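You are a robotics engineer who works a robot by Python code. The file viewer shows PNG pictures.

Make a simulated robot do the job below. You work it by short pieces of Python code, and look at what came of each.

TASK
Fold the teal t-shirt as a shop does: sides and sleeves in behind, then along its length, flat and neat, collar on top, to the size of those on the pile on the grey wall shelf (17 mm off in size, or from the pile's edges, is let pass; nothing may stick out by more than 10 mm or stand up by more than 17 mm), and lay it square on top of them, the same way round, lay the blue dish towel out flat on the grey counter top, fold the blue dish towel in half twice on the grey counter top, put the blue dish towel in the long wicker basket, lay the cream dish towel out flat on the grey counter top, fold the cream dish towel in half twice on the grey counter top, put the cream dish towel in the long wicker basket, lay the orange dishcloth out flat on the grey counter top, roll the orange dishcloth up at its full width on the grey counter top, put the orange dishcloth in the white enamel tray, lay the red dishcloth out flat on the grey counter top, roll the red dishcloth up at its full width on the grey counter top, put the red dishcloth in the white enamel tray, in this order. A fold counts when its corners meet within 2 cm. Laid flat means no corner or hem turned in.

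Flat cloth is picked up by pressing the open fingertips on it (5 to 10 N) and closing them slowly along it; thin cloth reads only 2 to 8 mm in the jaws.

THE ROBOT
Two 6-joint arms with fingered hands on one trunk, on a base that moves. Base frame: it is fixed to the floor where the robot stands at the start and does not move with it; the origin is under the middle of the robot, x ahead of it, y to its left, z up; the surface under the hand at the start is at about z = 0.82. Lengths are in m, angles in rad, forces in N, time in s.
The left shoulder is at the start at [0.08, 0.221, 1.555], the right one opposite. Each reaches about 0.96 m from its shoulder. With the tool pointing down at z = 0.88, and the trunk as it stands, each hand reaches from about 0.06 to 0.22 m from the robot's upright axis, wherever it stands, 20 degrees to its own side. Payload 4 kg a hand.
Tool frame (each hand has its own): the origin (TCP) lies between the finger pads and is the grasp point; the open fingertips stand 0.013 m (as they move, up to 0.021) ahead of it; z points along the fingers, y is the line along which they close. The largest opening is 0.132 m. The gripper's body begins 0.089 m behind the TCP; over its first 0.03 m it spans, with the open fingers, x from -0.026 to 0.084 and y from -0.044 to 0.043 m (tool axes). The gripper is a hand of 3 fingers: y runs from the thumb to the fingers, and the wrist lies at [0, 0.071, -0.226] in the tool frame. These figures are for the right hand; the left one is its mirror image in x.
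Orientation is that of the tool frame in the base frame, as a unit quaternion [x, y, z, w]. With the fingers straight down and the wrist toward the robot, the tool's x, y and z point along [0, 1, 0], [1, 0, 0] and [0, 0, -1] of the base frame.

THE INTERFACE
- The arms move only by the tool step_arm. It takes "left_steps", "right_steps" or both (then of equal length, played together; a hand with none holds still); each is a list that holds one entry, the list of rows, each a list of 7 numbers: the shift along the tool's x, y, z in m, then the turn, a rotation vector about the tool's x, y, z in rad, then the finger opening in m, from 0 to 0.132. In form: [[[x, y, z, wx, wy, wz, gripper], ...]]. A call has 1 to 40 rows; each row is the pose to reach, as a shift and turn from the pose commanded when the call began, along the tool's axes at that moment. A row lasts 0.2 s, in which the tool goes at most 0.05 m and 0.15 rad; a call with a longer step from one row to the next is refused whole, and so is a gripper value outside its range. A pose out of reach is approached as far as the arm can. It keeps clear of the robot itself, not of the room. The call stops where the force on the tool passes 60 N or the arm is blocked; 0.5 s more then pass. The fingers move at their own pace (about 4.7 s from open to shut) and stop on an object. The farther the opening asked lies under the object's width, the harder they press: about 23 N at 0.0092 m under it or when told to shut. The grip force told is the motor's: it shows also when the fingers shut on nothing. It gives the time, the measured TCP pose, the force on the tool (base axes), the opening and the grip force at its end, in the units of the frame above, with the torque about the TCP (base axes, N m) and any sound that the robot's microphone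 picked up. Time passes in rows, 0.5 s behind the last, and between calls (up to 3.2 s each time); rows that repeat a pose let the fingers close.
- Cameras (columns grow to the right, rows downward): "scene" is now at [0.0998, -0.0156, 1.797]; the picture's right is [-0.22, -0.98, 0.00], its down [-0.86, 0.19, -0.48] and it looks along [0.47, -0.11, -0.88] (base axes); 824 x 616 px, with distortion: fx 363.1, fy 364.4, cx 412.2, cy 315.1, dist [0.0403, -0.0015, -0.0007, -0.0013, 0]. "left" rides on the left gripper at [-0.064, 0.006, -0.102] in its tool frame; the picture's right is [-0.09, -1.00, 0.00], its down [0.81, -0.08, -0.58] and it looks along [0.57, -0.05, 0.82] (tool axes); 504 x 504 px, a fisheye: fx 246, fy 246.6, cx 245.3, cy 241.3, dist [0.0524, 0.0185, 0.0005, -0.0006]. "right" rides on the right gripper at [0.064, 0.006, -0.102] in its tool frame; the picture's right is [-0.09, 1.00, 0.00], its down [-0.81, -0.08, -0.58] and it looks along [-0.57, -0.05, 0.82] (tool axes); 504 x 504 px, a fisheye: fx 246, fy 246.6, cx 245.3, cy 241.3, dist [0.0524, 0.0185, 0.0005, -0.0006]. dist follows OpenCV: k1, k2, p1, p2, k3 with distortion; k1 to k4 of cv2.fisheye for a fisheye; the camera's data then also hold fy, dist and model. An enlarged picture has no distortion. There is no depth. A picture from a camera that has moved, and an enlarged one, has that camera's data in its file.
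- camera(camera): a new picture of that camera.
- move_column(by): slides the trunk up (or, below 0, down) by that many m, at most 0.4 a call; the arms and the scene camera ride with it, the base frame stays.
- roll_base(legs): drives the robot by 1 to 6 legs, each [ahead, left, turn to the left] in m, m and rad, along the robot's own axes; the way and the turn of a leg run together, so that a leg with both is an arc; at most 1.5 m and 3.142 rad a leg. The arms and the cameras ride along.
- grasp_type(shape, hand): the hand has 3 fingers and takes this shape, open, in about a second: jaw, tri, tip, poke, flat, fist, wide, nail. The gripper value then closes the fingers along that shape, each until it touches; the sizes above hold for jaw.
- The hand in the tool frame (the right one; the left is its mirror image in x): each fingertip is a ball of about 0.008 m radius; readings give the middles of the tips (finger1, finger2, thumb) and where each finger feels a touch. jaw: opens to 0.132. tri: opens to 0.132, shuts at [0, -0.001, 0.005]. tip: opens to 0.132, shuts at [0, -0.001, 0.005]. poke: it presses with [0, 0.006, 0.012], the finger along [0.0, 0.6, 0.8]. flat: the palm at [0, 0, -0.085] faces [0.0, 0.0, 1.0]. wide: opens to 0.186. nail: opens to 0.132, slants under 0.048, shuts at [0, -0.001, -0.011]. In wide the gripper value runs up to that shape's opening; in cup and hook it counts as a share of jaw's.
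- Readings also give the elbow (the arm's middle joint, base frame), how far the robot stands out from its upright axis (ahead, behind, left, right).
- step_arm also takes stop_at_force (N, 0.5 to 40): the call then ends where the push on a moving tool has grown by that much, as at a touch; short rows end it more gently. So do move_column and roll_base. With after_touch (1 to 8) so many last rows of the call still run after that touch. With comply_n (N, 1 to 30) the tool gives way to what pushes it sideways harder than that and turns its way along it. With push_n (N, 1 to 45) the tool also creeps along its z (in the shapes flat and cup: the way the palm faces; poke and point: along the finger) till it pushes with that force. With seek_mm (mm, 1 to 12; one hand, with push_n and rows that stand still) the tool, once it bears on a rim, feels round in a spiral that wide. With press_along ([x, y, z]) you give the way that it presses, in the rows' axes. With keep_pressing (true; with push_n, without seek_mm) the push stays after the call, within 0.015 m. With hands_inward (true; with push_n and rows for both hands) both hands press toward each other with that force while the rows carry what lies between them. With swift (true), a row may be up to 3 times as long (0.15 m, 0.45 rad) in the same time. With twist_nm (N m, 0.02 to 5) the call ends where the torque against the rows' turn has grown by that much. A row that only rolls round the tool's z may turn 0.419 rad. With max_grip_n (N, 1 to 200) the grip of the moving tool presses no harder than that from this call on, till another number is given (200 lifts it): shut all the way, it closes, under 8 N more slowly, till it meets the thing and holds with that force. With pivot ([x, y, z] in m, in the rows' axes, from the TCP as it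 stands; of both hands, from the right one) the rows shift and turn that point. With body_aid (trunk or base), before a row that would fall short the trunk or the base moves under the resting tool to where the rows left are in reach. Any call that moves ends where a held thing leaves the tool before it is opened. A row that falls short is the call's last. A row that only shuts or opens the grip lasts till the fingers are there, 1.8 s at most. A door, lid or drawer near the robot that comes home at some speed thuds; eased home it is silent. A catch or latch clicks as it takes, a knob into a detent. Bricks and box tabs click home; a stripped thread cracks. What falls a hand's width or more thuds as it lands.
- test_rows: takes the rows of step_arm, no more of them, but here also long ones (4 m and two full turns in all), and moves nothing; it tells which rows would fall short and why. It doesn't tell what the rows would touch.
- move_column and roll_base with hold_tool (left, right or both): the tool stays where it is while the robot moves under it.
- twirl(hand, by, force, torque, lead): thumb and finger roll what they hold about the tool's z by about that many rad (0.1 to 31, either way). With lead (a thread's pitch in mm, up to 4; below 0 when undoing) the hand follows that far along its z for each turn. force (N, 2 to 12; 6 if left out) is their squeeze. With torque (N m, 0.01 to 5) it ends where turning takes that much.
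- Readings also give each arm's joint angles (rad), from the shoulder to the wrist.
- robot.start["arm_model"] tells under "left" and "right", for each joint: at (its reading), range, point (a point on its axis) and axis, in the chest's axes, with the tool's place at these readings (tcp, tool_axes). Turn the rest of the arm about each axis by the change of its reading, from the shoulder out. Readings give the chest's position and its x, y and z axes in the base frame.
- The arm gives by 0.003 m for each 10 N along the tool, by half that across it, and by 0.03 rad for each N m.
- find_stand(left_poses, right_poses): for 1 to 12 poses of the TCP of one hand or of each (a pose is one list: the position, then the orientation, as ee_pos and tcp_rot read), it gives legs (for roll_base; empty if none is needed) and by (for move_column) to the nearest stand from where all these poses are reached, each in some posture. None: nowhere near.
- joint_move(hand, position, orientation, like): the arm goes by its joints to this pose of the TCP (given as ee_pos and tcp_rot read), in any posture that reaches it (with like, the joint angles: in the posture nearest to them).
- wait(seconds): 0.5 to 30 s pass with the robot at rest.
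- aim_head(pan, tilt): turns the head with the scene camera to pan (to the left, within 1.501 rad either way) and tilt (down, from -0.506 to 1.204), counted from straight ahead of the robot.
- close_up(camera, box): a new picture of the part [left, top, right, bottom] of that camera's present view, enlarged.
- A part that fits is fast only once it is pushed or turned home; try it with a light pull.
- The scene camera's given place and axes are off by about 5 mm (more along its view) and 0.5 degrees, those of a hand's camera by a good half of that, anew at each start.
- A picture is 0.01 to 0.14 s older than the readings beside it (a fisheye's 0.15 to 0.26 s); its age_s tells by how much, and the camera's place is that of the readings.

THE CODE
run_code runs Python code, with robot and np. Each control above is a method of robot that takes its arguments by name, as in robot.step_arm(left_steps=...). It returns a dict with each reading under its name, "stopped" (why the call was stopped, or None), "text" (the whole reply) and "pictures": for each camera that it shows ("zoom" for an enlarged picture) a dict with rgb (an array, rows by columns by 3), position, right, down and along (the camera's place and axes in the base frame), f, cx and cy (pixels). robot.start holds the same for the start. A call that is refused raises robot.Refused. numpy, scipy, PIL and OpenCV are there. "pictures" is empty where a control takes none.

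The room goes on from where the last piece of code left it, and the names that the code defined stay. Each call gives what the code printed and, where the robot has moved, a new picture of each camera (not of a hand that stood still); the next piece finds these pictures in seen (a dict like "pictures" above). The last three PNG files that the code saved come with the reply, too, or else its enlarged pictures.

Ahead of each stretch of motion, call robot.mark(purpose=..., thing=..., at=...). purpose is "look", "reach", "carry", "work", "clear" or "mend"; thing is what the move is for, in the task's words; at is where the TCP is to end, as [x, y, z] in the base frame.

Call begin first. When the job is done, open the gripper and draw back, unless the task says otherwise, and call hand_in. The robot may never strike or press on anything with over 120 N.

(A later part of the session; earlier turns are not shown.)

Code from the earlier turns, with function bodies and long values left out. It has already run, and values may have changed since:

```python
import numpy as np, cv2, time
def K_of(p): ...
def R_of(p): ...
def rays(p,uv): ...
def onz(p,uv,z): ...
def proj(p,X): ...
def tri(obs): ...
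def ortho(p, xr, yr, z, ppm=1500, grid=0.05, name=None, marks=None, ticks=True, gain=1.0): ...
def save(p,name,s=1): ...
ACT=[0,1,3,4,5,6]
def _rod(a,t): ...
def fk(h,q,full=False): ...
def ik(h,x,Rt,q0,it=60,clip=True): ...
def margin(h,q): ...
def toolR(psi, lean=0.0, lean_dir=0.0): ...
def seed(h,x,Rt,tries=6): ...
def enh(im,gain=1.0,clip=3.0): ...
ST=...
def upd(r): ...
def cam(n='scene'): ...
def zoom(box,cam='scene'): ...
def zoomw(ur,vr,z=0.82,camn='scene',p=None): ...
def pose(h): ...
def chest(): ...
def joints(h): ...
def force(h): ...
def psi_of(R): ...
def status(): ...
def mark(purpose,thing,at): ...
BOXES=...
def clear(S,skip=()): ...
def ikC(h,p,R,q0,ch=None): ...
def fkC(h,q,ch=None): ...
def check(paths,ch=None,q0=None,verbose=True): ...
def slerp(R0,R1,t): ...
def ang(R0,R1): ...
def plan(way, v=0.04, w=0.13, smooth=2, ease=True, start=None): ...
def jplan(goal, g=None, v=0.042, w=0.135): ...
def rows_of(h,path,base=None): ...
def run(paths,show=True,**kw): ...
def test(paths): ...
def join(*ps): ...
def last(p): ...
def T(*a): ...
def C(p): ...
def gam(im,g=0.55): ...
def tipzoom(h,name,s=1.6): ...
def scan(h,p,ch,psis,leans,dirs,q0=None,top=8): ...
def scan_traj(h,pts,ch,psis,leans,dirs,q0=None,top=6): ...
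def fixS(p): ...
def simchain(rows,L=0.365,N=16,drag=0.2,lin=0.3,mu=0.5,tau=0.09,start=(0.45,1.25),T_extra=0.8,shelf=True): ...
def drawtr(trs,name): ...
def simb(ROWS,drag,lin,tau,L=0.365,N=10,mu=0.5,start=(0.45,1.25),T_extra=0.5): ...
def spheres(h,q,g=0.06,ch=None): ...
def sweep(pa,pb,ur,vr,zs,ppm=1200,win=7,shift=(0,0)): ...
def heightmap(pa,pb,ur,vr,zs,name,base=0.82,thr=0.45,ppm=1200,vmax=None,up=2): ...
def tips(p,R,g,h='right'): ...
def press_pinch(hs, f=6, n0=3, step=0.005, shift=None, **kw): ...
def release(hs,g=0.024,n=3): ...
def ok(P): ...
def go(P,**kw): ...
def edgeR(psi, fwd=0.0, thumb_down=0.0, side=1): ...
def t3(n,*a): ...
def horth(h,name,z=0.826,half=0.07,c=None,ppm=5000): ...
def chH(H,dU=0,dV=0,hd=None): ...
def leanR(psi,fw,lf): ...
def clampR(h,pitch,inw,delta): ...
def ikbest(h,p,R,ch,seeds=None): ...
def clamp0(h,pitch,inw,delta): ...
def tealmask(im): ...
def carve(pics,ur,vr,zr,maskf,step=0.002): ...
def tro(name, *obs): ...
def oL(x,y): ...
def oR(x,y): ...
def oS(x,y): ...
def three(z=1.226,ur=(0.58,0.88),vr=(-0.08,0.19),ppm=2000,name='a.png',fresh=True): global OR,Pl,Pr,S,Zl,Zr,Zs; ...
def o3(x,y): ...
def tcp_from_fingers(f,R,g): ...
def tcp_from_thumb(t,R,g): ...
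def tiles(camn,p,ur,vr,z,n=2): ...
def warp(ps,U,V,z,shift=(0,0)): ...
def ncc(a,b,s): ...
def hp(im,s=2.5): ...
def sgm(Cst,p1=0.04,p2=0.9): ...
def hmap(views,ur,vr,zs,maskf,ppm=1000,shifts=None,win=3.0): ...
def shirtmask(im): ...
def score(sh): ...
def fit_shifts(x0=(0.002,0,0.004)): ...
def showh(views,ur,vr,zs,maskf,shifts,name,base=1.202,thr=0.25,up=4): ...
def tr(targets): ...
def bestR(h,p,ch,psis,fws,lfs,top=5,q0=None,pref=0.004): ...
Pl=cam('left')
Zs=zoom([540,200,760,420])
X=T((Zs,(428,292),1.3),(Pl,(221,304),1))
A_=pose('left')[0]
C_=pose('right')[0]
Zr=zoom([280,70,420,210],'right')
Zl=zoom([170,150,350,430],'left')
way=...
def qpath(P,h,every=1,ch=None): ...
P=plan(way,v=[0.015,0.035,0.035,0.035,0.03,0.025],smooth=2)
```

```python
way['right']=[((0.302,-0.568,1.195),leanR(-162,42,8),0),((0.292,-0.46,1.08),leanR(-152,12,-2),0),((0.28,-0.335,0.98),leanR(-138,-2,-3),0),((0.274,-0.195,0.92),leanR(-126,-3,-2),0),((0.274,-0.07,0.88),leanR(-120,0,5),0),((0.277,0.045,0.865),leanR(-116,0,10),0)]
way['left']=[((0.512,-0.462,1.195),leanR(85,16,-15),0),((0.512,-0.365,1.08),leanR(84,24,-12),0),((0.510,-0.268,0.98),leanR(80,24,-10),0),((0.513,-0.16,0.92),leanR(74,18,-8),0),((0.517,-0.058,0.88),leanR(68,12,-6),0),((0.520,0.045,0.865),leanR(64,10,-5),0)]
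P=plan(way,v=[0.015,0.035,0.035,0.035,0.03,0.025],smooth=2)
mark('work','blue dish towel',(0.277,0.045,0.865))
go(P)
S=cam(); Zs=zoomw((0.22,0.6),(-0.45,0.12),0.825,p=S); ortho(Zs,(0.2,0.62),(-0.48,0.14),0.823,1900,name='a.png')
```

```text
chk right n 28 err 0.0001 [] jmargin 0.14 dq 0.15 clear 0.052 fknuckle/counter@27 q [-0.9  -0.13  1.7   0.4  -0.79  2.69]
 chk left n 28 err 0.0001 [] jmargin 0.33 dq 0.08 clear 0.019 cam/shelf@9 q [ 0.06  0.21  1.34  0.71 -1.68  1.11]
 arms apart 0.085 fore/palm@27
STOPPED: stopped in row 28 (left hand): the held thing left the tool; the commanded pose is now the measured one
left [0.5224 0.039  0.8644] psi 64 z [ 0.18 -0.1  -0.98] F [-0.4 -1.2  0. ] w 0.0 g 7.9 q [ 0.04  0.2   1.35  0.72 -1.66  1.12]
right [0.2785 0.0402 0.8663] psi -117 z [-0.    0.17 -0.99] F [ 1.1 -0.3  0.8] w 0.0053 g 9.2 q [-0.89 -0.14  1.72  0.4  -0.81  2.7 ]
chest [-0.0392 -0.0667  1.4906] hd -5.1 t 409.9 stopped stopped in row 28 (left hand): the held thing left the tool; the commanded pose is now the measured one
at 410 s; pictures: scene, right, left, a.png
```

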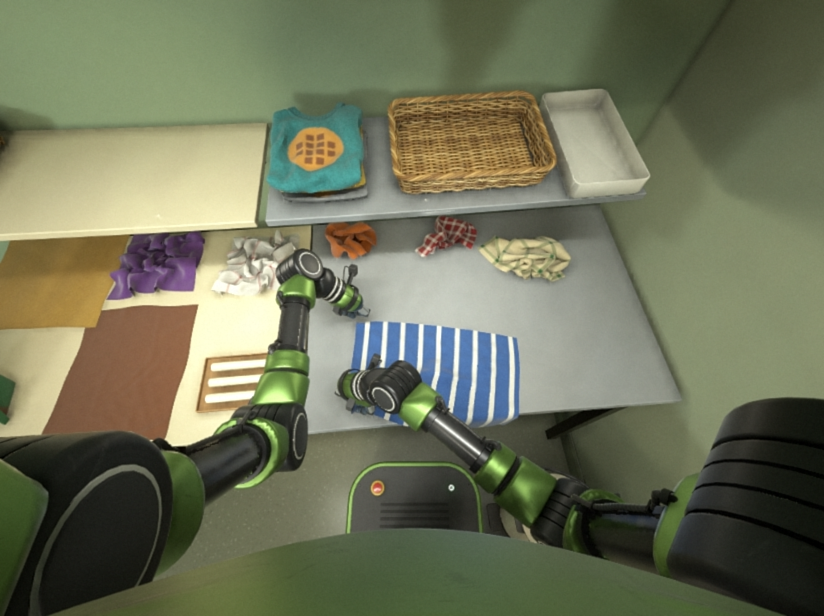

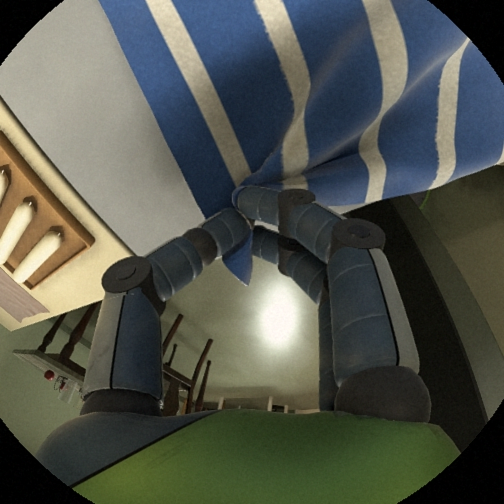

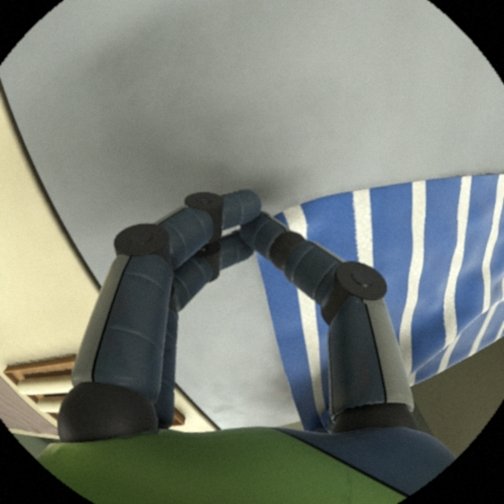

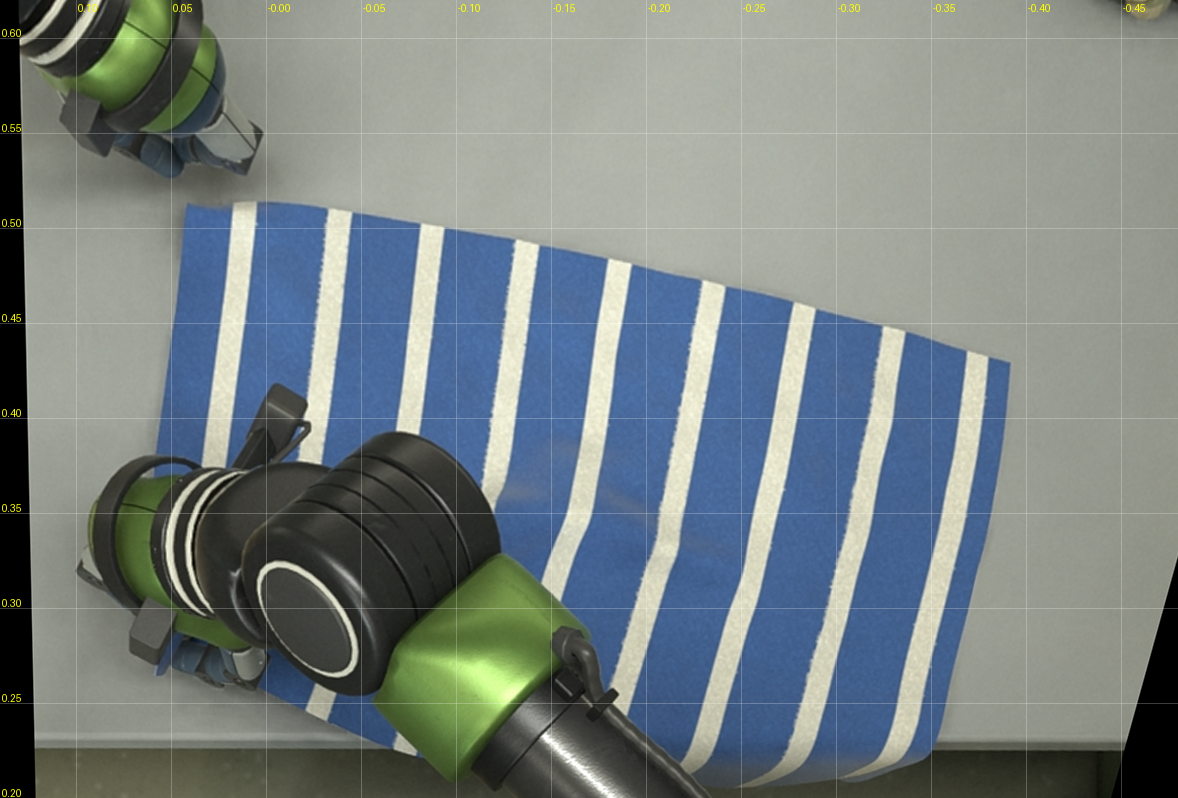

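```python
mark('work','blue dish towel',(0.280,0.045,0.834))
RU=edgeR(-121,0,1.2); pU=np.array([0.280,0.046,0.838])
RLp=edgeR(85,0,1.2)
go(plan({'right':[(pU,RU,0)],'left':[((0.50,0.03,0.862),RLp,0.024)]},v=0.008,smooth=1),show=False)
def unpinch(hs,g1=0.038,f=3,step=0.005,shift=None):
    P={}
    for h in hs:
        p,R=pose(h); g0=0.012; n=int(np.ceil((g1-g0)/step)); s=0 if shift is None else shift.get(h,0); y=R[:,1].copy(); y[2]=0
        P[h]=[(p,R,0)]*3+[(p-y*s*(g1-g0)/2*i/n,R,g0+(g1-g0)*i/n) for i in range(n+1)]
    return run(P,push_n=f)
unpinch(['right'])
a=tipzoom('right','a.png')
```

```text
chk right n 5 err 0.0000 [] jmargin 0.04 dq 0.08 clear 0.033 tknuckle/counter@4 q [-0.98 -0.04  1.58  0.12 -0.87  2.96]
 chk left n 5 err 0.0000 [] jmargin 0.36 dq 0.12 clear 0.023 wrist/shelf@0 q [-0.02  0.2   1.36  0.68 -1.55  1.58]
 arms apart 0.040 fore/wrist@4
left [0.4998 0.0284 0.8623] psi 85 z [ 0.    0.02 -1.  ] F [-0.2 -0.9  0.1] w 0.023 g 0.1 q [-0.03  0.19  1.38  0.68 -1.55  1.59]
right [0.2798 0.0447 0.8356] psi -121 z [-0.01 -0.02 -1.  ] F [0.7 1.8 5. ] w 0.0394 g 0.0 q [-0.99 -0.04  1.57  0.11 -0.86  2.96]
chest [-0.0399 -0.0671  1.4907] hd -5.1 t 416.5 stopped None
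at 417 s; pictures: scene, right, left, a.png
```

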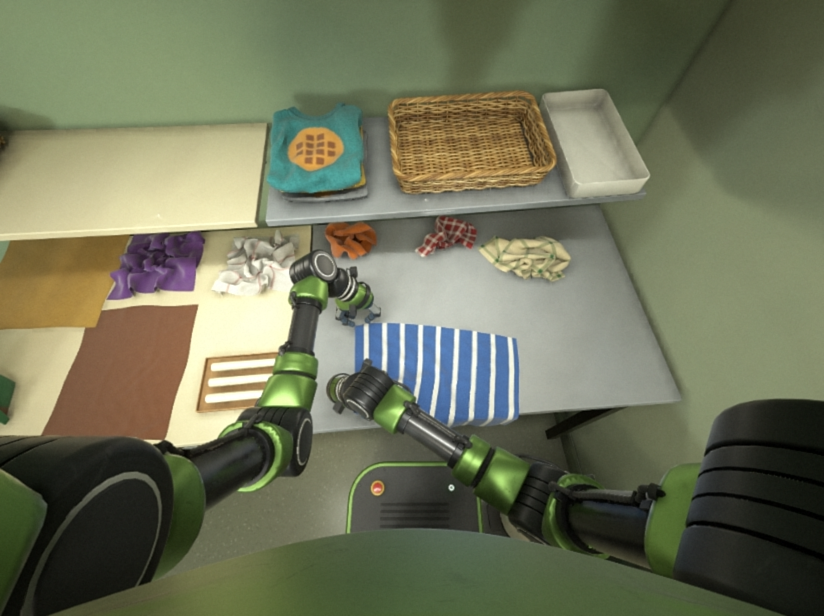

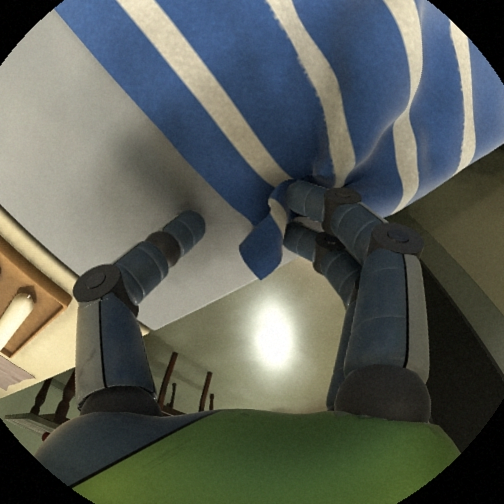

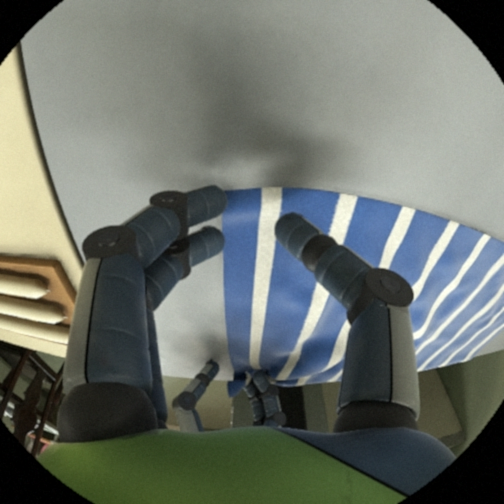

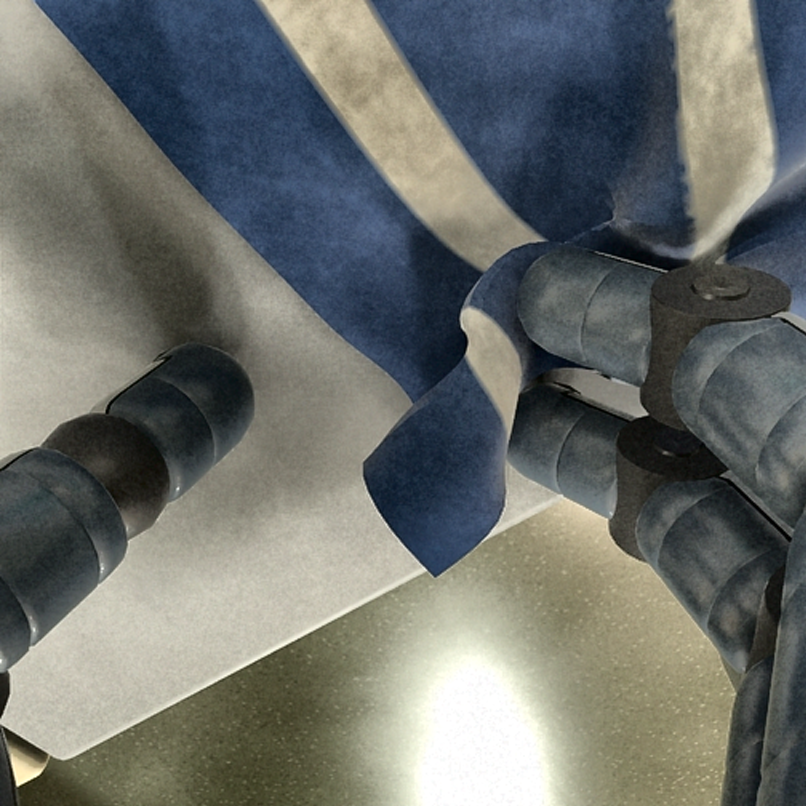

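```python
Zh=horth('right','a.png',z=0.822,half=0.06,ppm=6000)
Pl=cam('left'); Zl=zoomw((0.23,0.32),(-0.0,0.09),0.83,'left',Pl); save(enh(Zl['rgb'],clip=2),'b.png',1.6)
print(ST['right_fingertips'],[k for k in ST if 'touch' in k], ST.get('right_touch'))
print(ST['text'][:1500])
```

```text
[[0.0115, 0.0295, 0.0049], [-0.0121, 0.0268, 0.0057], [0.0003, -0.0278, 0.0033]] ['left_touch', 'right_touch'] [None, [-0.0164, 0.0053, 0.0123], None]
time: 416.5
left_ee_pos: [0.4697, 0.1733, 0.8623]
left_tcp_rot: [-0.105, 0.994, 0.011, 0.0]
left_ft_force: [0.1, -0.9, 0.1]
left_mean force: [0.22, -1.03, 0.13]
left_wrist_torque: [0.18, 0.03, -0.01]
left_gripper_width: 0.023
left_grasp_force: 0.1
left_shape: jaw
left_fingertips: [[-0.0117, 0.0203, 0.0044], [0.0113, 0.0204, 0.0069], [0.0, -0.0212, 0.0036]]
left_joint angles: [-0.026, 0.188, 0.0, 1.381, 0.675, -1.548, 1.588]
left_elbow: [0.118, 0.175, 1.13]
right_ee_pos: [0.2545, 0.1246, 0.8356]
right_tcp_rot: [0.993, -0.121, 0.0, 0.011]
right_ft_force: [0.1, 1.9, 5.0]
right_mean force: [0.52, 1.71, 2.24]
right_wrist_torque: [-0.36, 0.01, 0.0]
right_gripper_width: 0.0394
right_grasp_force: 0.0
right_shape: jaw
right_fingertips: [[0.0115, 0.0295, 0.0049], [-0.0121, 0.0268, 0.0057], [0.0003, -0.0278, 0.0033]]
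right_joint angles: [-0.986, -0.042, 0.0, 1.574, 0.108, -0.862, 2.964]
right_elbow: [0.111, -0.256, 1.115]
right joints allow a turn about the tool's z of: [0.0, -1.92]
trunk travel left (down, up): [-0.743, 0.097]
robot x, y, heading: [-0.0207, -0.0797, 0.206]
stands out: [0.62, 0.29, 0.3, 0.32]
chest position: [-0.0185, -0.0758, 1.4907]
chest axes: [[0.9786, 0.2057, -0.0015], [-0.2057, 0.9786, -0.0005], [0.0014, 0.0008, 1.0]]
head pan, tilt: [0.0, 1.098]
stops so far: 2
at 417 s; pictures: a.png, b.png
```

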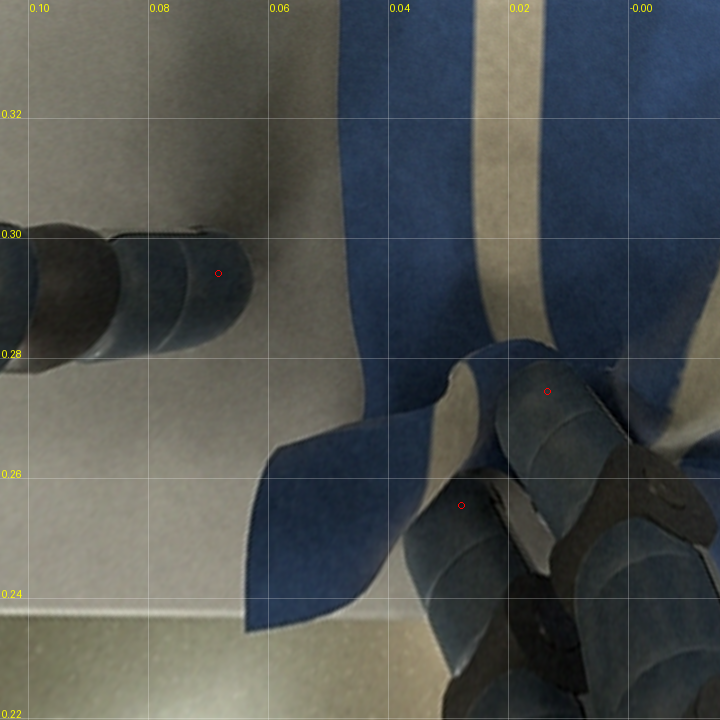

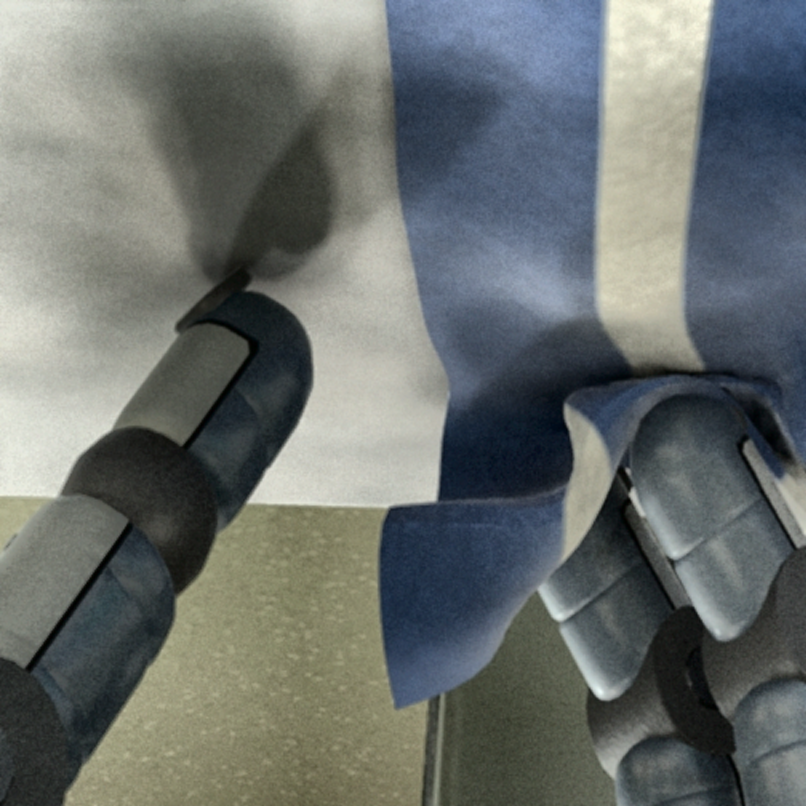

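```python
RRp=edgeR(-110,0,1.2)
mark('reach','blue dish towel',(0.415,-0.355,0.85))
p0=pose('right')[0]
P=plan({'right':[(p0+[-0.008,-0.004,0.012],None,0.039),(p0+[-0.012,-0.02,0.04],leanR(-118,0,3),0.036),((0.35,-0.20,0.89),leanR(-112,0,0),0.028),((0.413,-0.355,0.858),RRp,0.024)],
        'left':[(None,None,None),(None,None,None),((0.492,0.016,0.858),None,0.024),((0.490,0.012,0.85),None,0.024)]},v=[0.012,0.02,0.042,0.04],smooth=1.5)
go(P)
S=cam(); Zs=zoomw((0.22,0.6),(-0.45,0.12),0.825,p=S); ortho(Zs,(0.2,0.62),(-0.48,0.14),0.823,1900,name='a.png')
Zc=zoomw((0.21,0.32),(-0.03,0.1),0.825,p=S); save(enh(Zc['rgb'],clip=2),'b.png')
```

```text
chk right n 15 err 0.0000 [] jmargin 0.04 dq 0.15 clear 0.033 tknuckle/counter@0 q [ 0.23  0.04  1.55  0.68 -1.56  1.6 ]
 chk left n 15 err 0.0000 [] jmargin 0.46 dq 0.02 clear 0.025 wrist/shelf@0 q [-0.07  0.18  1.35  0.68 -1.49  1.6 ]
 arms apart 0.041 fore/wrist@0
left [0.4903 0.0109 0.8494] psi 85 z [ 0.    0.02 -1.  ] F [-0.  -1.   0.2] w 0.023 g 0.0 q [-0.07  0.17  1.36  0.68 -1.5   1.6 ]
right [ 0.4124 -0.3555  0.8551] psi -110 z [-0.01 -0.02 -1.  ] F [0.7 0.6 0.2] w 0.0246 g 0.0 q [ 0.23  0.02  1.56  0.68 -1.56  1.61]
chest [-0.0391 -0.0684  1.4906] hd -5.1 t 420.7 stopped None
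at 421 s; pictures: scene, right, left, a.png, b.png
```

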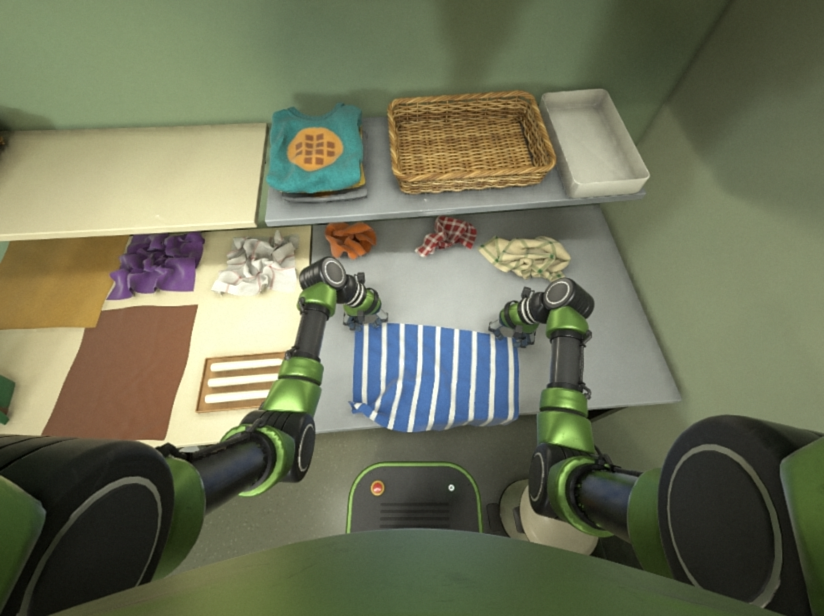

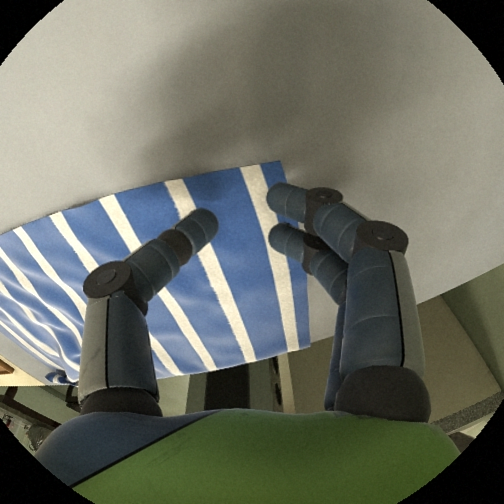

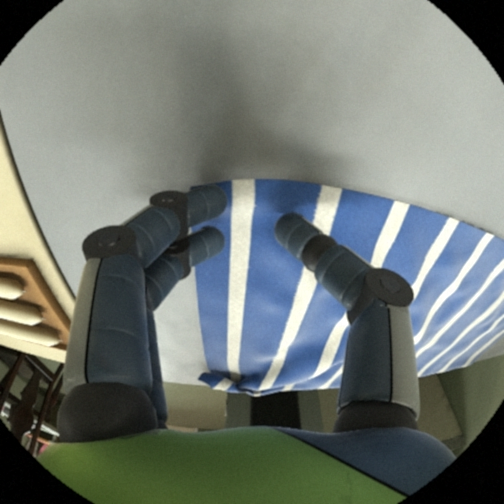

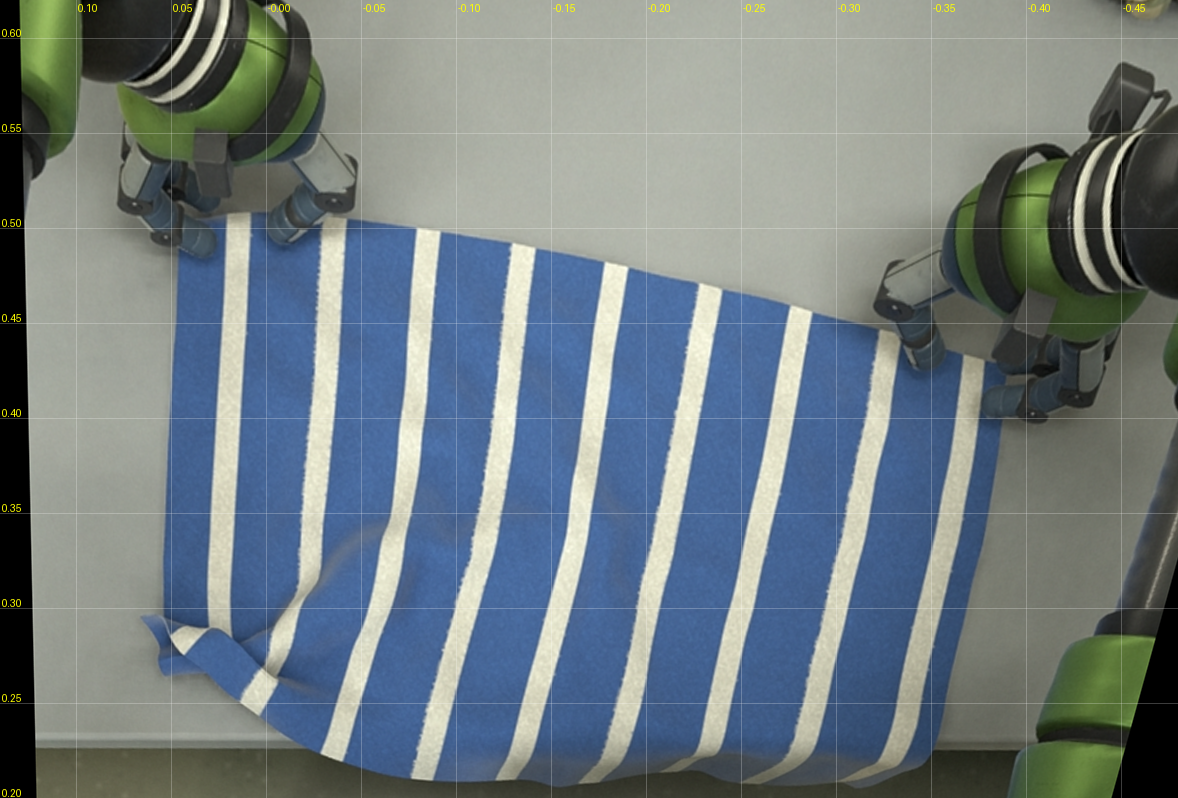

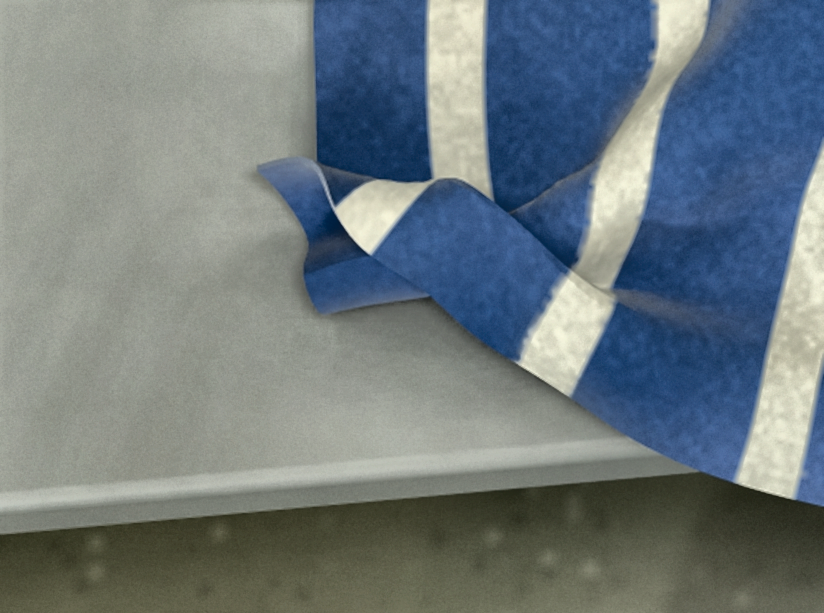

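```python
import inspect
status()
S=cam(); Zs=zoomw((0.15,0.6),(-0.45,0.12),0.825,p=S); ortho(Zs,(0.12,0.62),(-0.48,0.14),0.823,1700,name='a.png')
```

```text
left [0.4903 0.0109 0.8494] psi 85 z [ 0.    0.02 -1.  ] F [-0.  -1.   0.2] w 0.023 g 0.0 q [-0.07  0.17  1.36  0.68 -1.5   1.6 ]
right [ 0.4124 -0.3555  0.8551] psi -110 z [-0.01 -0.02 -1.  ] F [0.7 0.6 0.2] w 0.0246 g 0.0 q [ 0.23  0.02  1.56  0.68 -1.56  1.61]
chest [-0.0391 -0.0684  1.4906] hd -5.1 t 420.7 stopped None
at 421 s; pictures: a.png
```

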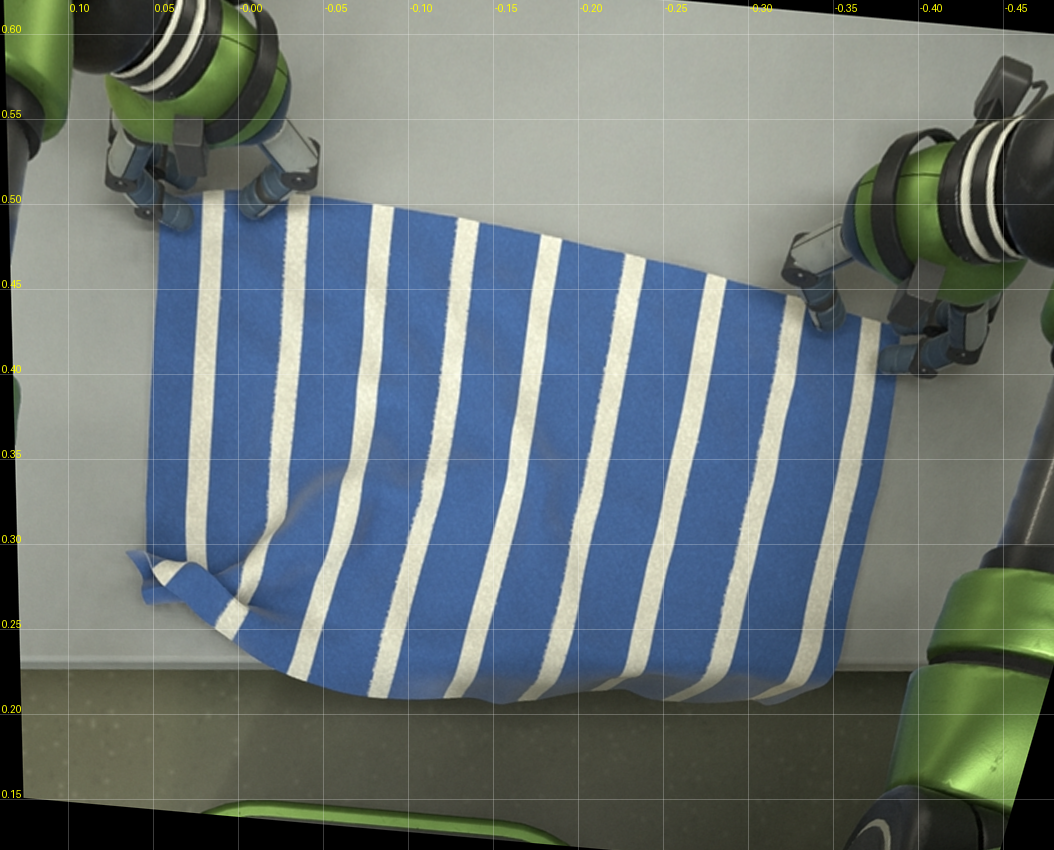

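```python
pl,Rl=pose('left'); pr,Rr=pose('right')
P1=plan({'left':[(np.array([pl[0],pl[1],0.838]),Rl,0.024)],'right':[(np.array([pr[0],pr[1],0.838]),Rr,0.024)]},v=0.01)
P2=plan({'left':[(np.array([0.536,0.018,0.838]),edgeR(88,0,1.2),0.024)],'right':[(np.array([0.536,-0.357,0.838]),edgeR(-98,0,1.2),0.024)]},v=0.014,start=last(P1))
P=join(P1,P2)
print(len(P1['left']),len(P2['left']))
check(P)
print(ok(P))
print(ST['left_fingertips'],ST['right_fingertips'])
print(tips(pl,Rl,0.024),tips(pr,Rr,0.024))
print(BOXES)
```

```text
4 11
 chk left n 15 err 0.0001 [] jmargin 0.52 dq 0.02 clear 0.024 wrist/shelf@14 q [-0.04  0.31  1.13  0.68 -1.42  1.56]
 chk right n 15 err 0.0001 [] jmargin 0.46 dq 0.08 clear 0.029 wrist/shelf@14 q [ 0.16  0.45  0.92  0.68 -1.48  1.36]
 arms apart 0.232 tknuckle/tknuckle@8
True
[[-0.0117, 0.0203, 0.0044], [0.0113, 0.0204, 0.0069], [0.0, -0.0212, 0.0036]] [[0.0123, 0.02, 0.0049], [-0.0119, 0.0199, 0.0043], [0.0006, -0.0215, 0.0039]]
[array([0.4801, 0.032 , 0.8448]), array([0.504 , 0.0299, 0.8449]), array([ 0.4885, -0.0099,  0.8449])] [array([ 0.4167, -0.3785,  0.8504]), array([ 0.3941, -0.3702,  0.8505]), array([ 0.4196, -0.3359,  0.8507])]
{'shelf': ([0.57, -0.61, 1.138], [0.88, 0.172, 1.175]), 'shelf2': ([0.57, 0.19, 1.135], [0.88, 1.2, 1.175]), 'basket': ([0.6, -0.41, 1.17], [0.86, -0.085, 1.238]), 'tray': ([0.578, -0.59, 1.17], [0.855, -0.435, 1.215]), 'pile': ([0.615, -0.035, 1.17], [0.84, 0.152, 1.203]), 'wall': ([0.872, -2, 0], [2, 2, 3]), 'rwall': ([-1, -2, 0], [2, -0.765, 3]), 'counter': ([0.222, -0.76, 0.78], [0.87, 1.2, 0.82]), 'candles': ([0.28, 0.197, 0.8], [0.44, 0.48, 0.85]), 'cabinet': ([-1, -0.8, 0], [-0.35, -0.1, 0.92])}
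at 421 s; pictures: scene
```

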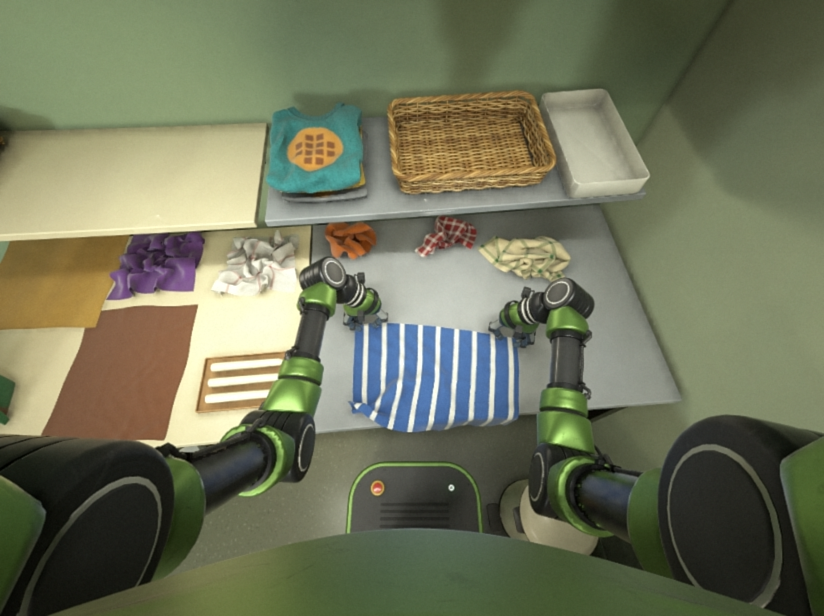

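```python
mark('reach','blue dish towel',[pl[0],pl[1],0.838])
go(P1)
mark('work','blue dish towel',[0.536,0.018,0.836])
hold={h:[P1[h][-1]]*3 for h in P1}
run(join(hold,P2),push_n=3.5)
S=cam(); Zs=zoomw((0.15,0.6),(-0.45,0.12),0.825,p=S); ortho(Zs,(0.12,0.62),(-0.48,0.14),0.823,1700,name='a.png')
```

```text
chk left n 4 err 0.0000 [] jmargin 0.52 dq 0.02 clear 0.033 tknuckle/counter@3 q [-0.07  0.18  1.31  0.68 -1.47  1.58]
 chk right n 4 err 0.0001 [] jmargin 0.46 dq 0.02 clear 0.033 tknuckle/counter@3 q [ 0.23  0.04  1.49  0.68 -1.52  1.57]
 arms apart 0.235 tknuckle/tknuckle@3
left [0.4899 0.0115 0.8383] psi 85 z [ 0.    0.02 -1.  ] F [-0.3 -1.2  0.1] w 0.023 g 0.0 q [-0.06  0.18  1.33  0.68 -1.47  1.58]
right [ 0.413  -0.3549  0.838 ] psi -110 z [-0.01 -0.02 -1.  ] F [0.7 0.6 0.5] w 0.0246 g 0.0 q [ 0.23  0.03  1.5   0.68 -1.52  1.57]
chest [-0.0391 -0.0683  1.4906] hd -5.1 t 421.9 stopped None
left [0.5359 0.0173 0.835 ] psi 88 z [-0.01  0.02 -1.  ] F [-2.8 -1.6  4.5] w 0.024 g 0.1 q [-0.04  0.31  1.13  0.69 -1.42  1.56]
right [ 0.5351 -0.3567  0.8355] psi -98 z [-0.01 -0.01 -1.  ] F [ 0.3 -0.2  2.2] w 0.0254 g 0.0 q [ 0.16  0.44  0.92  0.68 -1.49  1.36]
chest [-0.0394 -0.0685  1.4906] hd -5.1 t 425.4 stopped None
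at 425 s; pictures: scene, right, left, a.png
```

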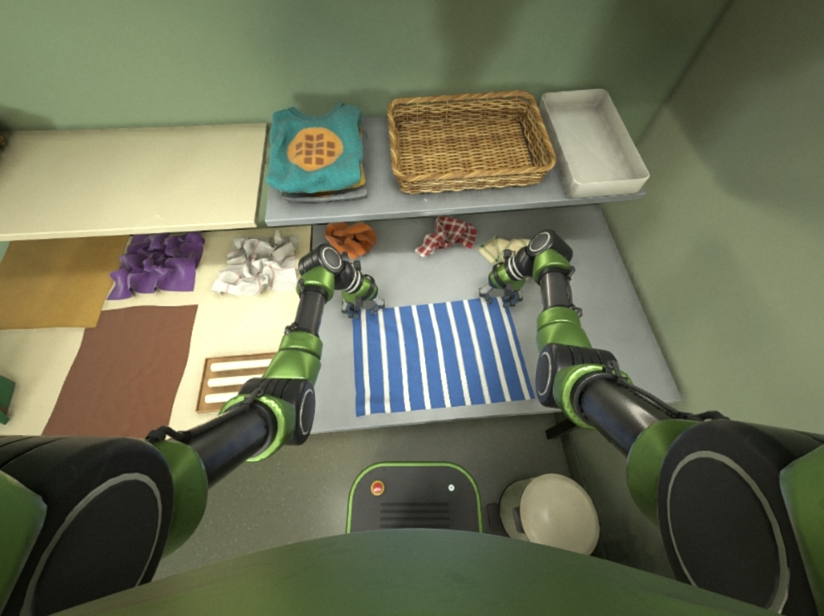

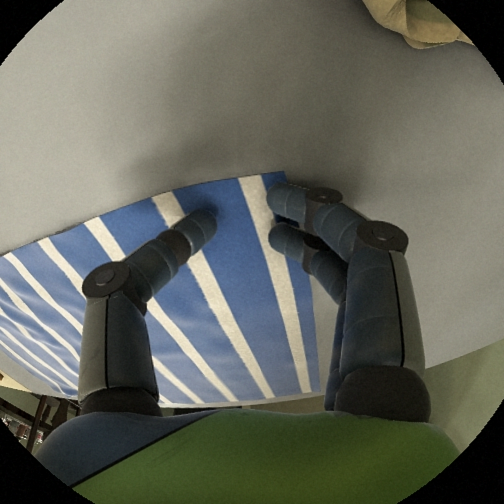

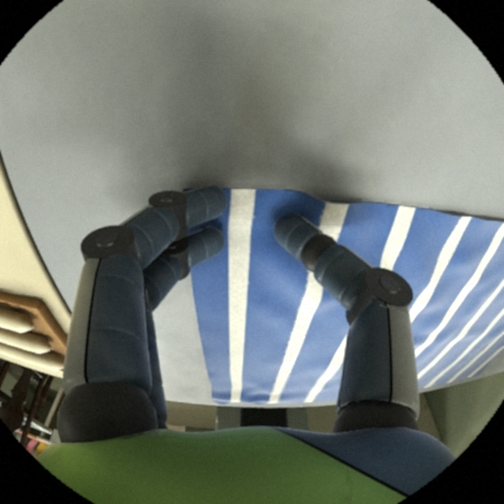

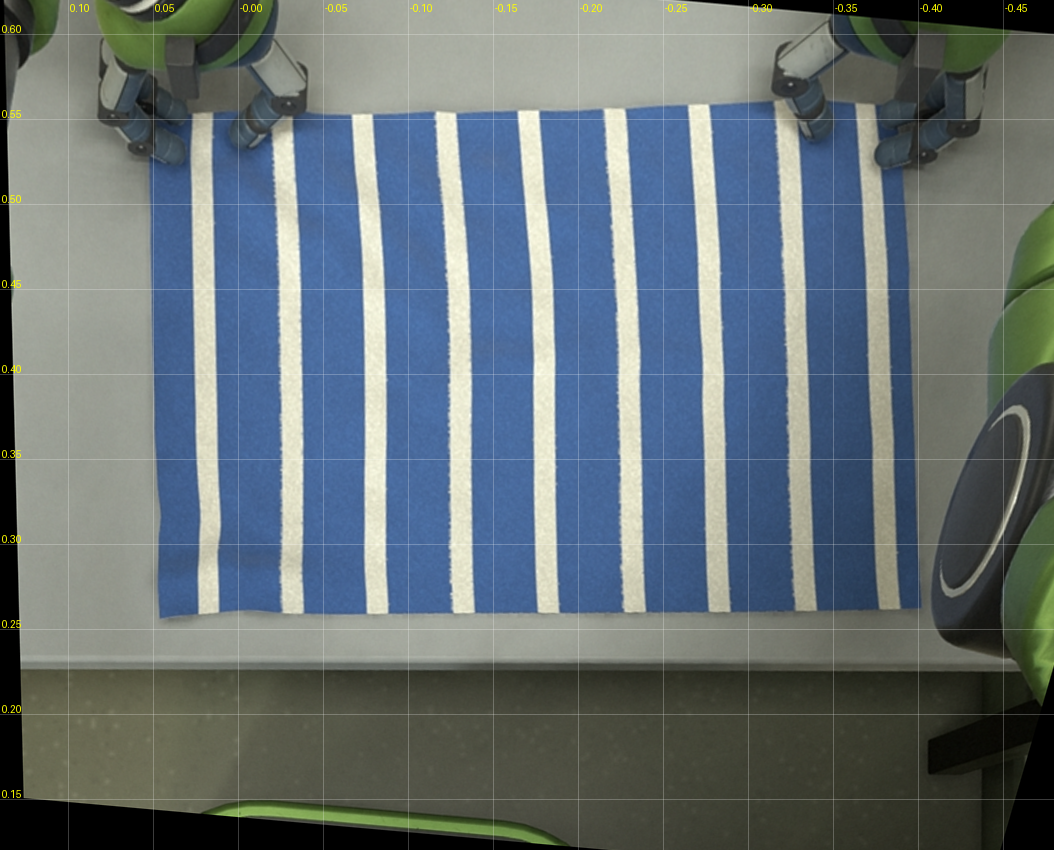

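```python
am=robot.start['arm_model']
print({h:[j['range'] for j in am[h]['joints']] if 'joints' in am[h] else list(am[h].keys()) for h in ('left','right')})
print(joints('left'),joints('right'))
```

```text
{'left': ['at', 'range', 'point', 'axis', 'slides', 'tcp', 'tool_axes'], 'right': ['at', 'range', 'point', 'axis', 'slides', 'tcp', 'tool_axes']}
[-0.035  0.309  0.     1.133  0.689 -1.419  1.555] [ 0.157  0.445  0.     0.925  0.681 -1.487  1.363]
at 425 s; pictures: none, as the robot has not moved
```

```python
print(am['left']['range'],am['right']['range'])
def scan(h,p,H,psis,fw=0,lf=0):
    ch=chH(H); out=[]
    for psi in psis:
        q0=joints(h).copy()
        s=1 if h=='left' else -1
        q0[6]=np.clip(q0[6]+s*np.radians(psi-s*90),-2.9,2.9)
        q,e=ikC(h,np.array(p),leanR(psi,fw,lf),q0,ch)
        out.append('%d:%s'%(psi,('%.2f'%margin(h,q)) if e<1e-3 else 'x'))
    print(h,p,H,' '.join(out))
for H in (1.40,1.49,1.55,1.585):
    for p in ([0.41,-0.04,0.835],[0.41,0.04,0.835]): scan('left',p,H,range(-15,196,15))
    for p in ([0.41,-0.21,0.835],[0.41,-0.12,0.835]): scan('right',p,H,range(15,-196,-15))
```

```text
[[-1.8675, 1.8675], [-1.15192, 2.16421], [0.0, 0.0], [0.03491, 2.56563], [-2.86234, 2.86234], [-2.00713, 2.00713], [-3.00197, 3.00197]] [[-1.8675, 1.8675], [-1.15192, 2.16421], [0.0, 0.0], [0.03491, 2.56563], [-2.86234, 2.86234], [-2.00713, 2.00713], [-3.00197, 3.00197]]
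left [0.41, -0.04, 0.835] 1.4 -15:x 0:x 15:x 30:x 45:x 60:0.15 75:0.30 90:0.47 105:0.63 120:0.56 135:0.25 150:x 165:x 180:x 195:x
left [0.41, 0.04, 0.835] 1.4 -15:x 0:x 15:x 30:x 45:x 60:0.01 75:0.17 90:0.33 105:0.50 120:0.62 135:0.49 150:0.17 165:x 180:x 195:x
right [0.41, -0.21, 0.835] 1.4 15:x 0:x -15:x -30:x -45:x -60:x -75:0.14 -90:0.30 -105:0.46 -120:0.62 -135:0.57 -150:0.27 -165:x -180:x -195:x
right [0.41, -0.12, 0.835] 1.4 15:x 0:x -15:x -30:x -45:x -60:0.13 -75:0.28 -90:0.44 -105:0.60 -120:0.62 -135:0.33 -150:0.00 -165:x -180:x -195:x
left [0.41, -0.04, 0.835] 1.49 -15:x 0:x 15:x 30:0.08 45:0.21 60:0.35 75:0.51 90:0.67 105:0.84 120:0.69 135:0.34 150:x 165:x 180:x 195:x
left [0.41, 0.04, 0.835] 1.49 -15:x 0:x 15:x 30:x 45:0.09 60:0.22 75:0.37 90:0.53 105:0.71 120:0.88 135:0.62 150:0.24 165:x 180:x 195:x
right [0.41, -0.21, 0.835] 1.49 15:x 0:x -15:x -30:x -45:0.08 -60:0.20 -75:0.34 -90:0.50 -105:0.67 -120:0.84 -135:0.70 -150:0.36 -165:x -180:x -195:x
right [0.41, -0.12, 0.835] 1.49 15:x 0:x -15:0.00 -30:0.09 -45:0.20 -60:0.33 -75:0.49 -90:0.65 -105:0.81 -120:0.76 -135:0.43 -150:0.03 -165:x -180:x -195:x
left [0.41, -0.04, 0.835] 1.55 -15:0.08 0:0.11 15:0.17 30:0.26 45:0.37 60:0.50 75:0.65 90:0.82 105:0.99 120:0.80 135:0.42 150:x 165:x 180:x 195:x
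left [0.41, 0.04, 0.835] 1.55 -15:0.03 0:0.04 15:0.09 30:0.16 45:0.25 60:0.37 75:0.51 90:0.67 105:0.85 120:1.03 135:0.72 150:0.31 165:x 180:x 195:x
right [0.41, -0.21, 0.835] 1.55 15:0.08 0:0.09 -15:0.12 -30:0.17 -45:0.26 -60:0.36 -75:0.49 -90:0.64 -105:0.81 -120:0.98 -135:0.82 -150:0.44 -165:x -180:x -195:x
right [0.41, -0.12, 0.835] 1.55 15:0.15 0:0.17 -15:0.21 -30:0.28 -45:0.38 -60:0.49 -75:0.64 -90:0.79 -105:0.96 -120:0.88 -135:0.52 -150:0.07 -165:x -180:x -195:x
left [0.41, -0.04, 0.835] 1.585 -15:0.25 0:0.27 15:0.31 30:0.38 45:0.48 60:0.60 75:0.74 90:0.90 105:1.08 120:0.89 135:0.49 150:x 165:x 180:x 195:x
left [0.41, 0.04, 0.835] 1.585 -15:0.17 0:0.18 15:0.22 30:0.28 45:0.36 60:0.47 75:0.60 90:0.76 105:0.93 120:1.08 135:0.81 150:0.36 165:x 180:x 195:x
right [0.41, -0.21, 0.835] 1.585 15:0.25 0:0.26 -15:0.28 -30:0.32 -45:0.38 -60:0.47 -75:0.59 -90:0.74 -105:0.90 -120:1.07 -135:0.91 -150:0.51 -165:x -180:x -195:x
right [0.41, -0.12, 0.835] 1.585 15:x 0:0.18 -15:0.41 -30:0.44 -45:0.51 -60:0.61 -75:0.74 -90:0.89 -105:1.05 -120:0.98 -135:0.61 -150:0.10 -165:x -180:x -195:x
at 425 s; pictures: none, as the robot has not moved
```

```python
A_=lambda *a: np.array(a,float)
def fold1_paths(pf,pn,vend=0.04,g=0.036):
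    # pf, pn: far and near pinch points (U,V); returns way points for lift + lay
    d=np.hypot(*(np.array(pf)-np.array(pn)))+0.003
    L=[];Rr=[]
    v0=(pf[1]+pn[1])/2
    for (uf,v,z,fwl,lfl,fwr,lfr) in [(pf[0]-0.004,v0,0.88,4,0,0,0),(pf[0]-0.02,v0-0.015,0.97,14,0,0,0),(pf[0]-0.025,v0-0.04,1.058,18,0,0,0),
                                     (pf[0]-0.025,v0+0.01,1.035,17,-3,0,-3),(pf[0]-0.015,(v0+vend)/2+0.01,0.945,10,-14,0,-10),(pf[0]-0.005,vend,0.850,2,-20,0,-15)]:
        L.append((A_(uf,v,z),leanR(90,fwl,lfl),0)); Rr.append((A_(uf-d,v,z),leanR(-90,fwr,lfr),0))
    return L,Rr
pf=(0.528,-0.1665); pn=(0.287,-0.1765)
st={'left':(A_(*pf,0.835),edgeR(92,0,1.2),0),'right':(A_(*pn,0.835),edgeR(-88,0,1.2),0)}
print(last(P1))
L,Rr=fold1_paths(pf,pn)
for H in (1.49,1.52,1.55,1.58):
    print(H)
    PP=plan({'left':L,'right':Rr},v=0.025,start=st)
    check(PP,ch=chH(H))
```

```text
{'left': (array([0.4903, 0.0109, 0.838 ]), array([[-0.9963,  0.0861,  0.0042],
       [ 0.0861,  0.996 ,  0.0216],
       [-0.0023,  0.0219, -0.9998]]), 0.024), 'right': (array([ 0.4124, -0.3555,  0.838 ]), array([[ 0.9377, -0.3472, -0.0077],
       [-0.3473, -0.9376, -0.0164],
       [-0.0015,  0.018 , -0.9998]]), 0.024)}
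1.49
 chk left n 25 err 0.0001 [] jmargin 0.48 dq 0.36 clear 0.008 cam/shelf@13 q [ 0.17  0.26  1.13  1.05 -1.53  1.35]
 chk right n 25 err 0.0001 [] jmargin 0.06 dq 0.88 clear 0.032 tknuckle/counter@24 q [-0.98  0.1   1.48  0.28 -1.25  2.42]
 arms apart 0.030 fore/wrist@24
1.52
 chk left n 25 err 0.0000 [] jmargin 0.53 dq 0.42 clear 0.008 cam/shelf@13 q [ 0.17  0.29  0.99  1.05 -1.47  1.25]
 chk right n 25 err 0.0000 [] jmargin 0.13 dq 0.78 clear 0.032 tknuckle/counter@24 q [-0.98  0.11  1.38  0.29 -1.16  2.39]
 arms apart 0.038 fore/wrist@24
1.55
 chk left n 25 err 0.0000 [] jmargin 0.44 dq 0.66 clear 0.008 cam/shelf@13 q [ 0.17  0.35  0.81  1.07 -1.41  1.14]
 chk right n 25 err 0.0001 [] jmargin 0.21 dq 0.68 clear 0.032 tknuckle/counter@24 q [-0.98  0.13  1.26  0.31 -1.07  2.36]
 arms apart 0.051 fore/wrist@23
1.58
 chk left n 25 err 0.0201 [0] jmargin 0.28 dq 0.70 clear 0.008 cam/shelf@13 q [ 0.17  0.45  0.53  1.1  -1.33  0.99]
 chk right n 25 err 0.0001 [] jmargin 0.28 dq 0.65 clear 0.032 tknuckle/counter@24 q [-0.98  0.16  1.13  0.33 -0.97  2.32]
 arms apart 0.065 fore/wrist@21
at 425 s; pictures: none, as the robot has not moved
```

```python
def fold1_paths(pf,pn,vend=-0.03,span=0.2235,uend=None):
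    d=np.hypot(*(np.array(pf)-np.array(pn)))+0.003
    L=[];Rr=[]
    v0=(pf[1]+pn[1])/2; vh=vend-span-0.03
    ztop=0.82+span+0.014
    for (uf,v,z,fwl,lfl,fwr,lfr) in [(pf[0]-0.004,v0-0.005,0.88,5,0,0,0),(pf[0]-0.015,v0+(vh-v0)*0.45,0.97,18,0,0,0),(pf[0]-0.02,vh,ztop,25,0,0,0),
                                     (pf[0]-0.018,vh+0.05,ztop-0.022,23,-3,0,-3),(pf[0]-0.012,(vh+vend)/2+0.03,0.94,12,-14,0,-10),(pf[0]-0.005,vend,0.848,2,-22,0,-16)]:
        L.append((A_(uf,v,z),leanR(90,fwl,lfl),0)); Rr.append((A_(uf-d,v,z),leanR(-90,fwr,lfr),0))
    return L,Rr
L,Rr=fold1_paths(pf,pn)
PP=plan({'left':L,'right':Rr},v=0.025,start=st)
check(PP,ch=chH(1.54))
mark('clear','blue dish towel',[0.536,0.018,0.885])
upd(robot.move_column(by=0.05))
status()
S=cam(); Zs=zoomw((0.2,0.6),(-0.45,0.12),0.825,p=S); ortho(Zs,(0.2,0.62),(-0.48,0.14),0.822,1900,name='a.png')
```

```text
chk left n 26 err 0.0001 [] jmargin 0.56 dq 0.54 clear 0.012 cam/shelf@14 q [ 0.03  0.34  0.83  1.14 -1.32  1.21]
 chk right n 26 err 0.0000 [] jmargin 0.00 dq 0.71 clear 0.029 tknuckle/counter@25 q [-0.87 -0.01  1.46  0.32 -1.16  2.26]
 arms apart 0.060 hand/cam@11
left [0.5368 0.0175 0.8831] psi 88 z [-0.    0.02 -1.  ] F [-0.3 -0.7  0.1] w 0.0245 g 0.0 q [-0.04  0.3   1.13  0.69 -1.42  1.56]
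right [ 0.5366 -0.3573  0.8838] psi -98 z [-0.01 -0.02 -1.  ] F [0.5 0.7 0.1] w 0.0256 g 0.1 q [ 0.16  0.44  0.93  0.68 -1.48  1.36]
chest [-0.0372 -0.0685  1.5401] hd -5.1 t 426.7 stopped None
at 427 s; pictures: scene, right, left, a.png
```

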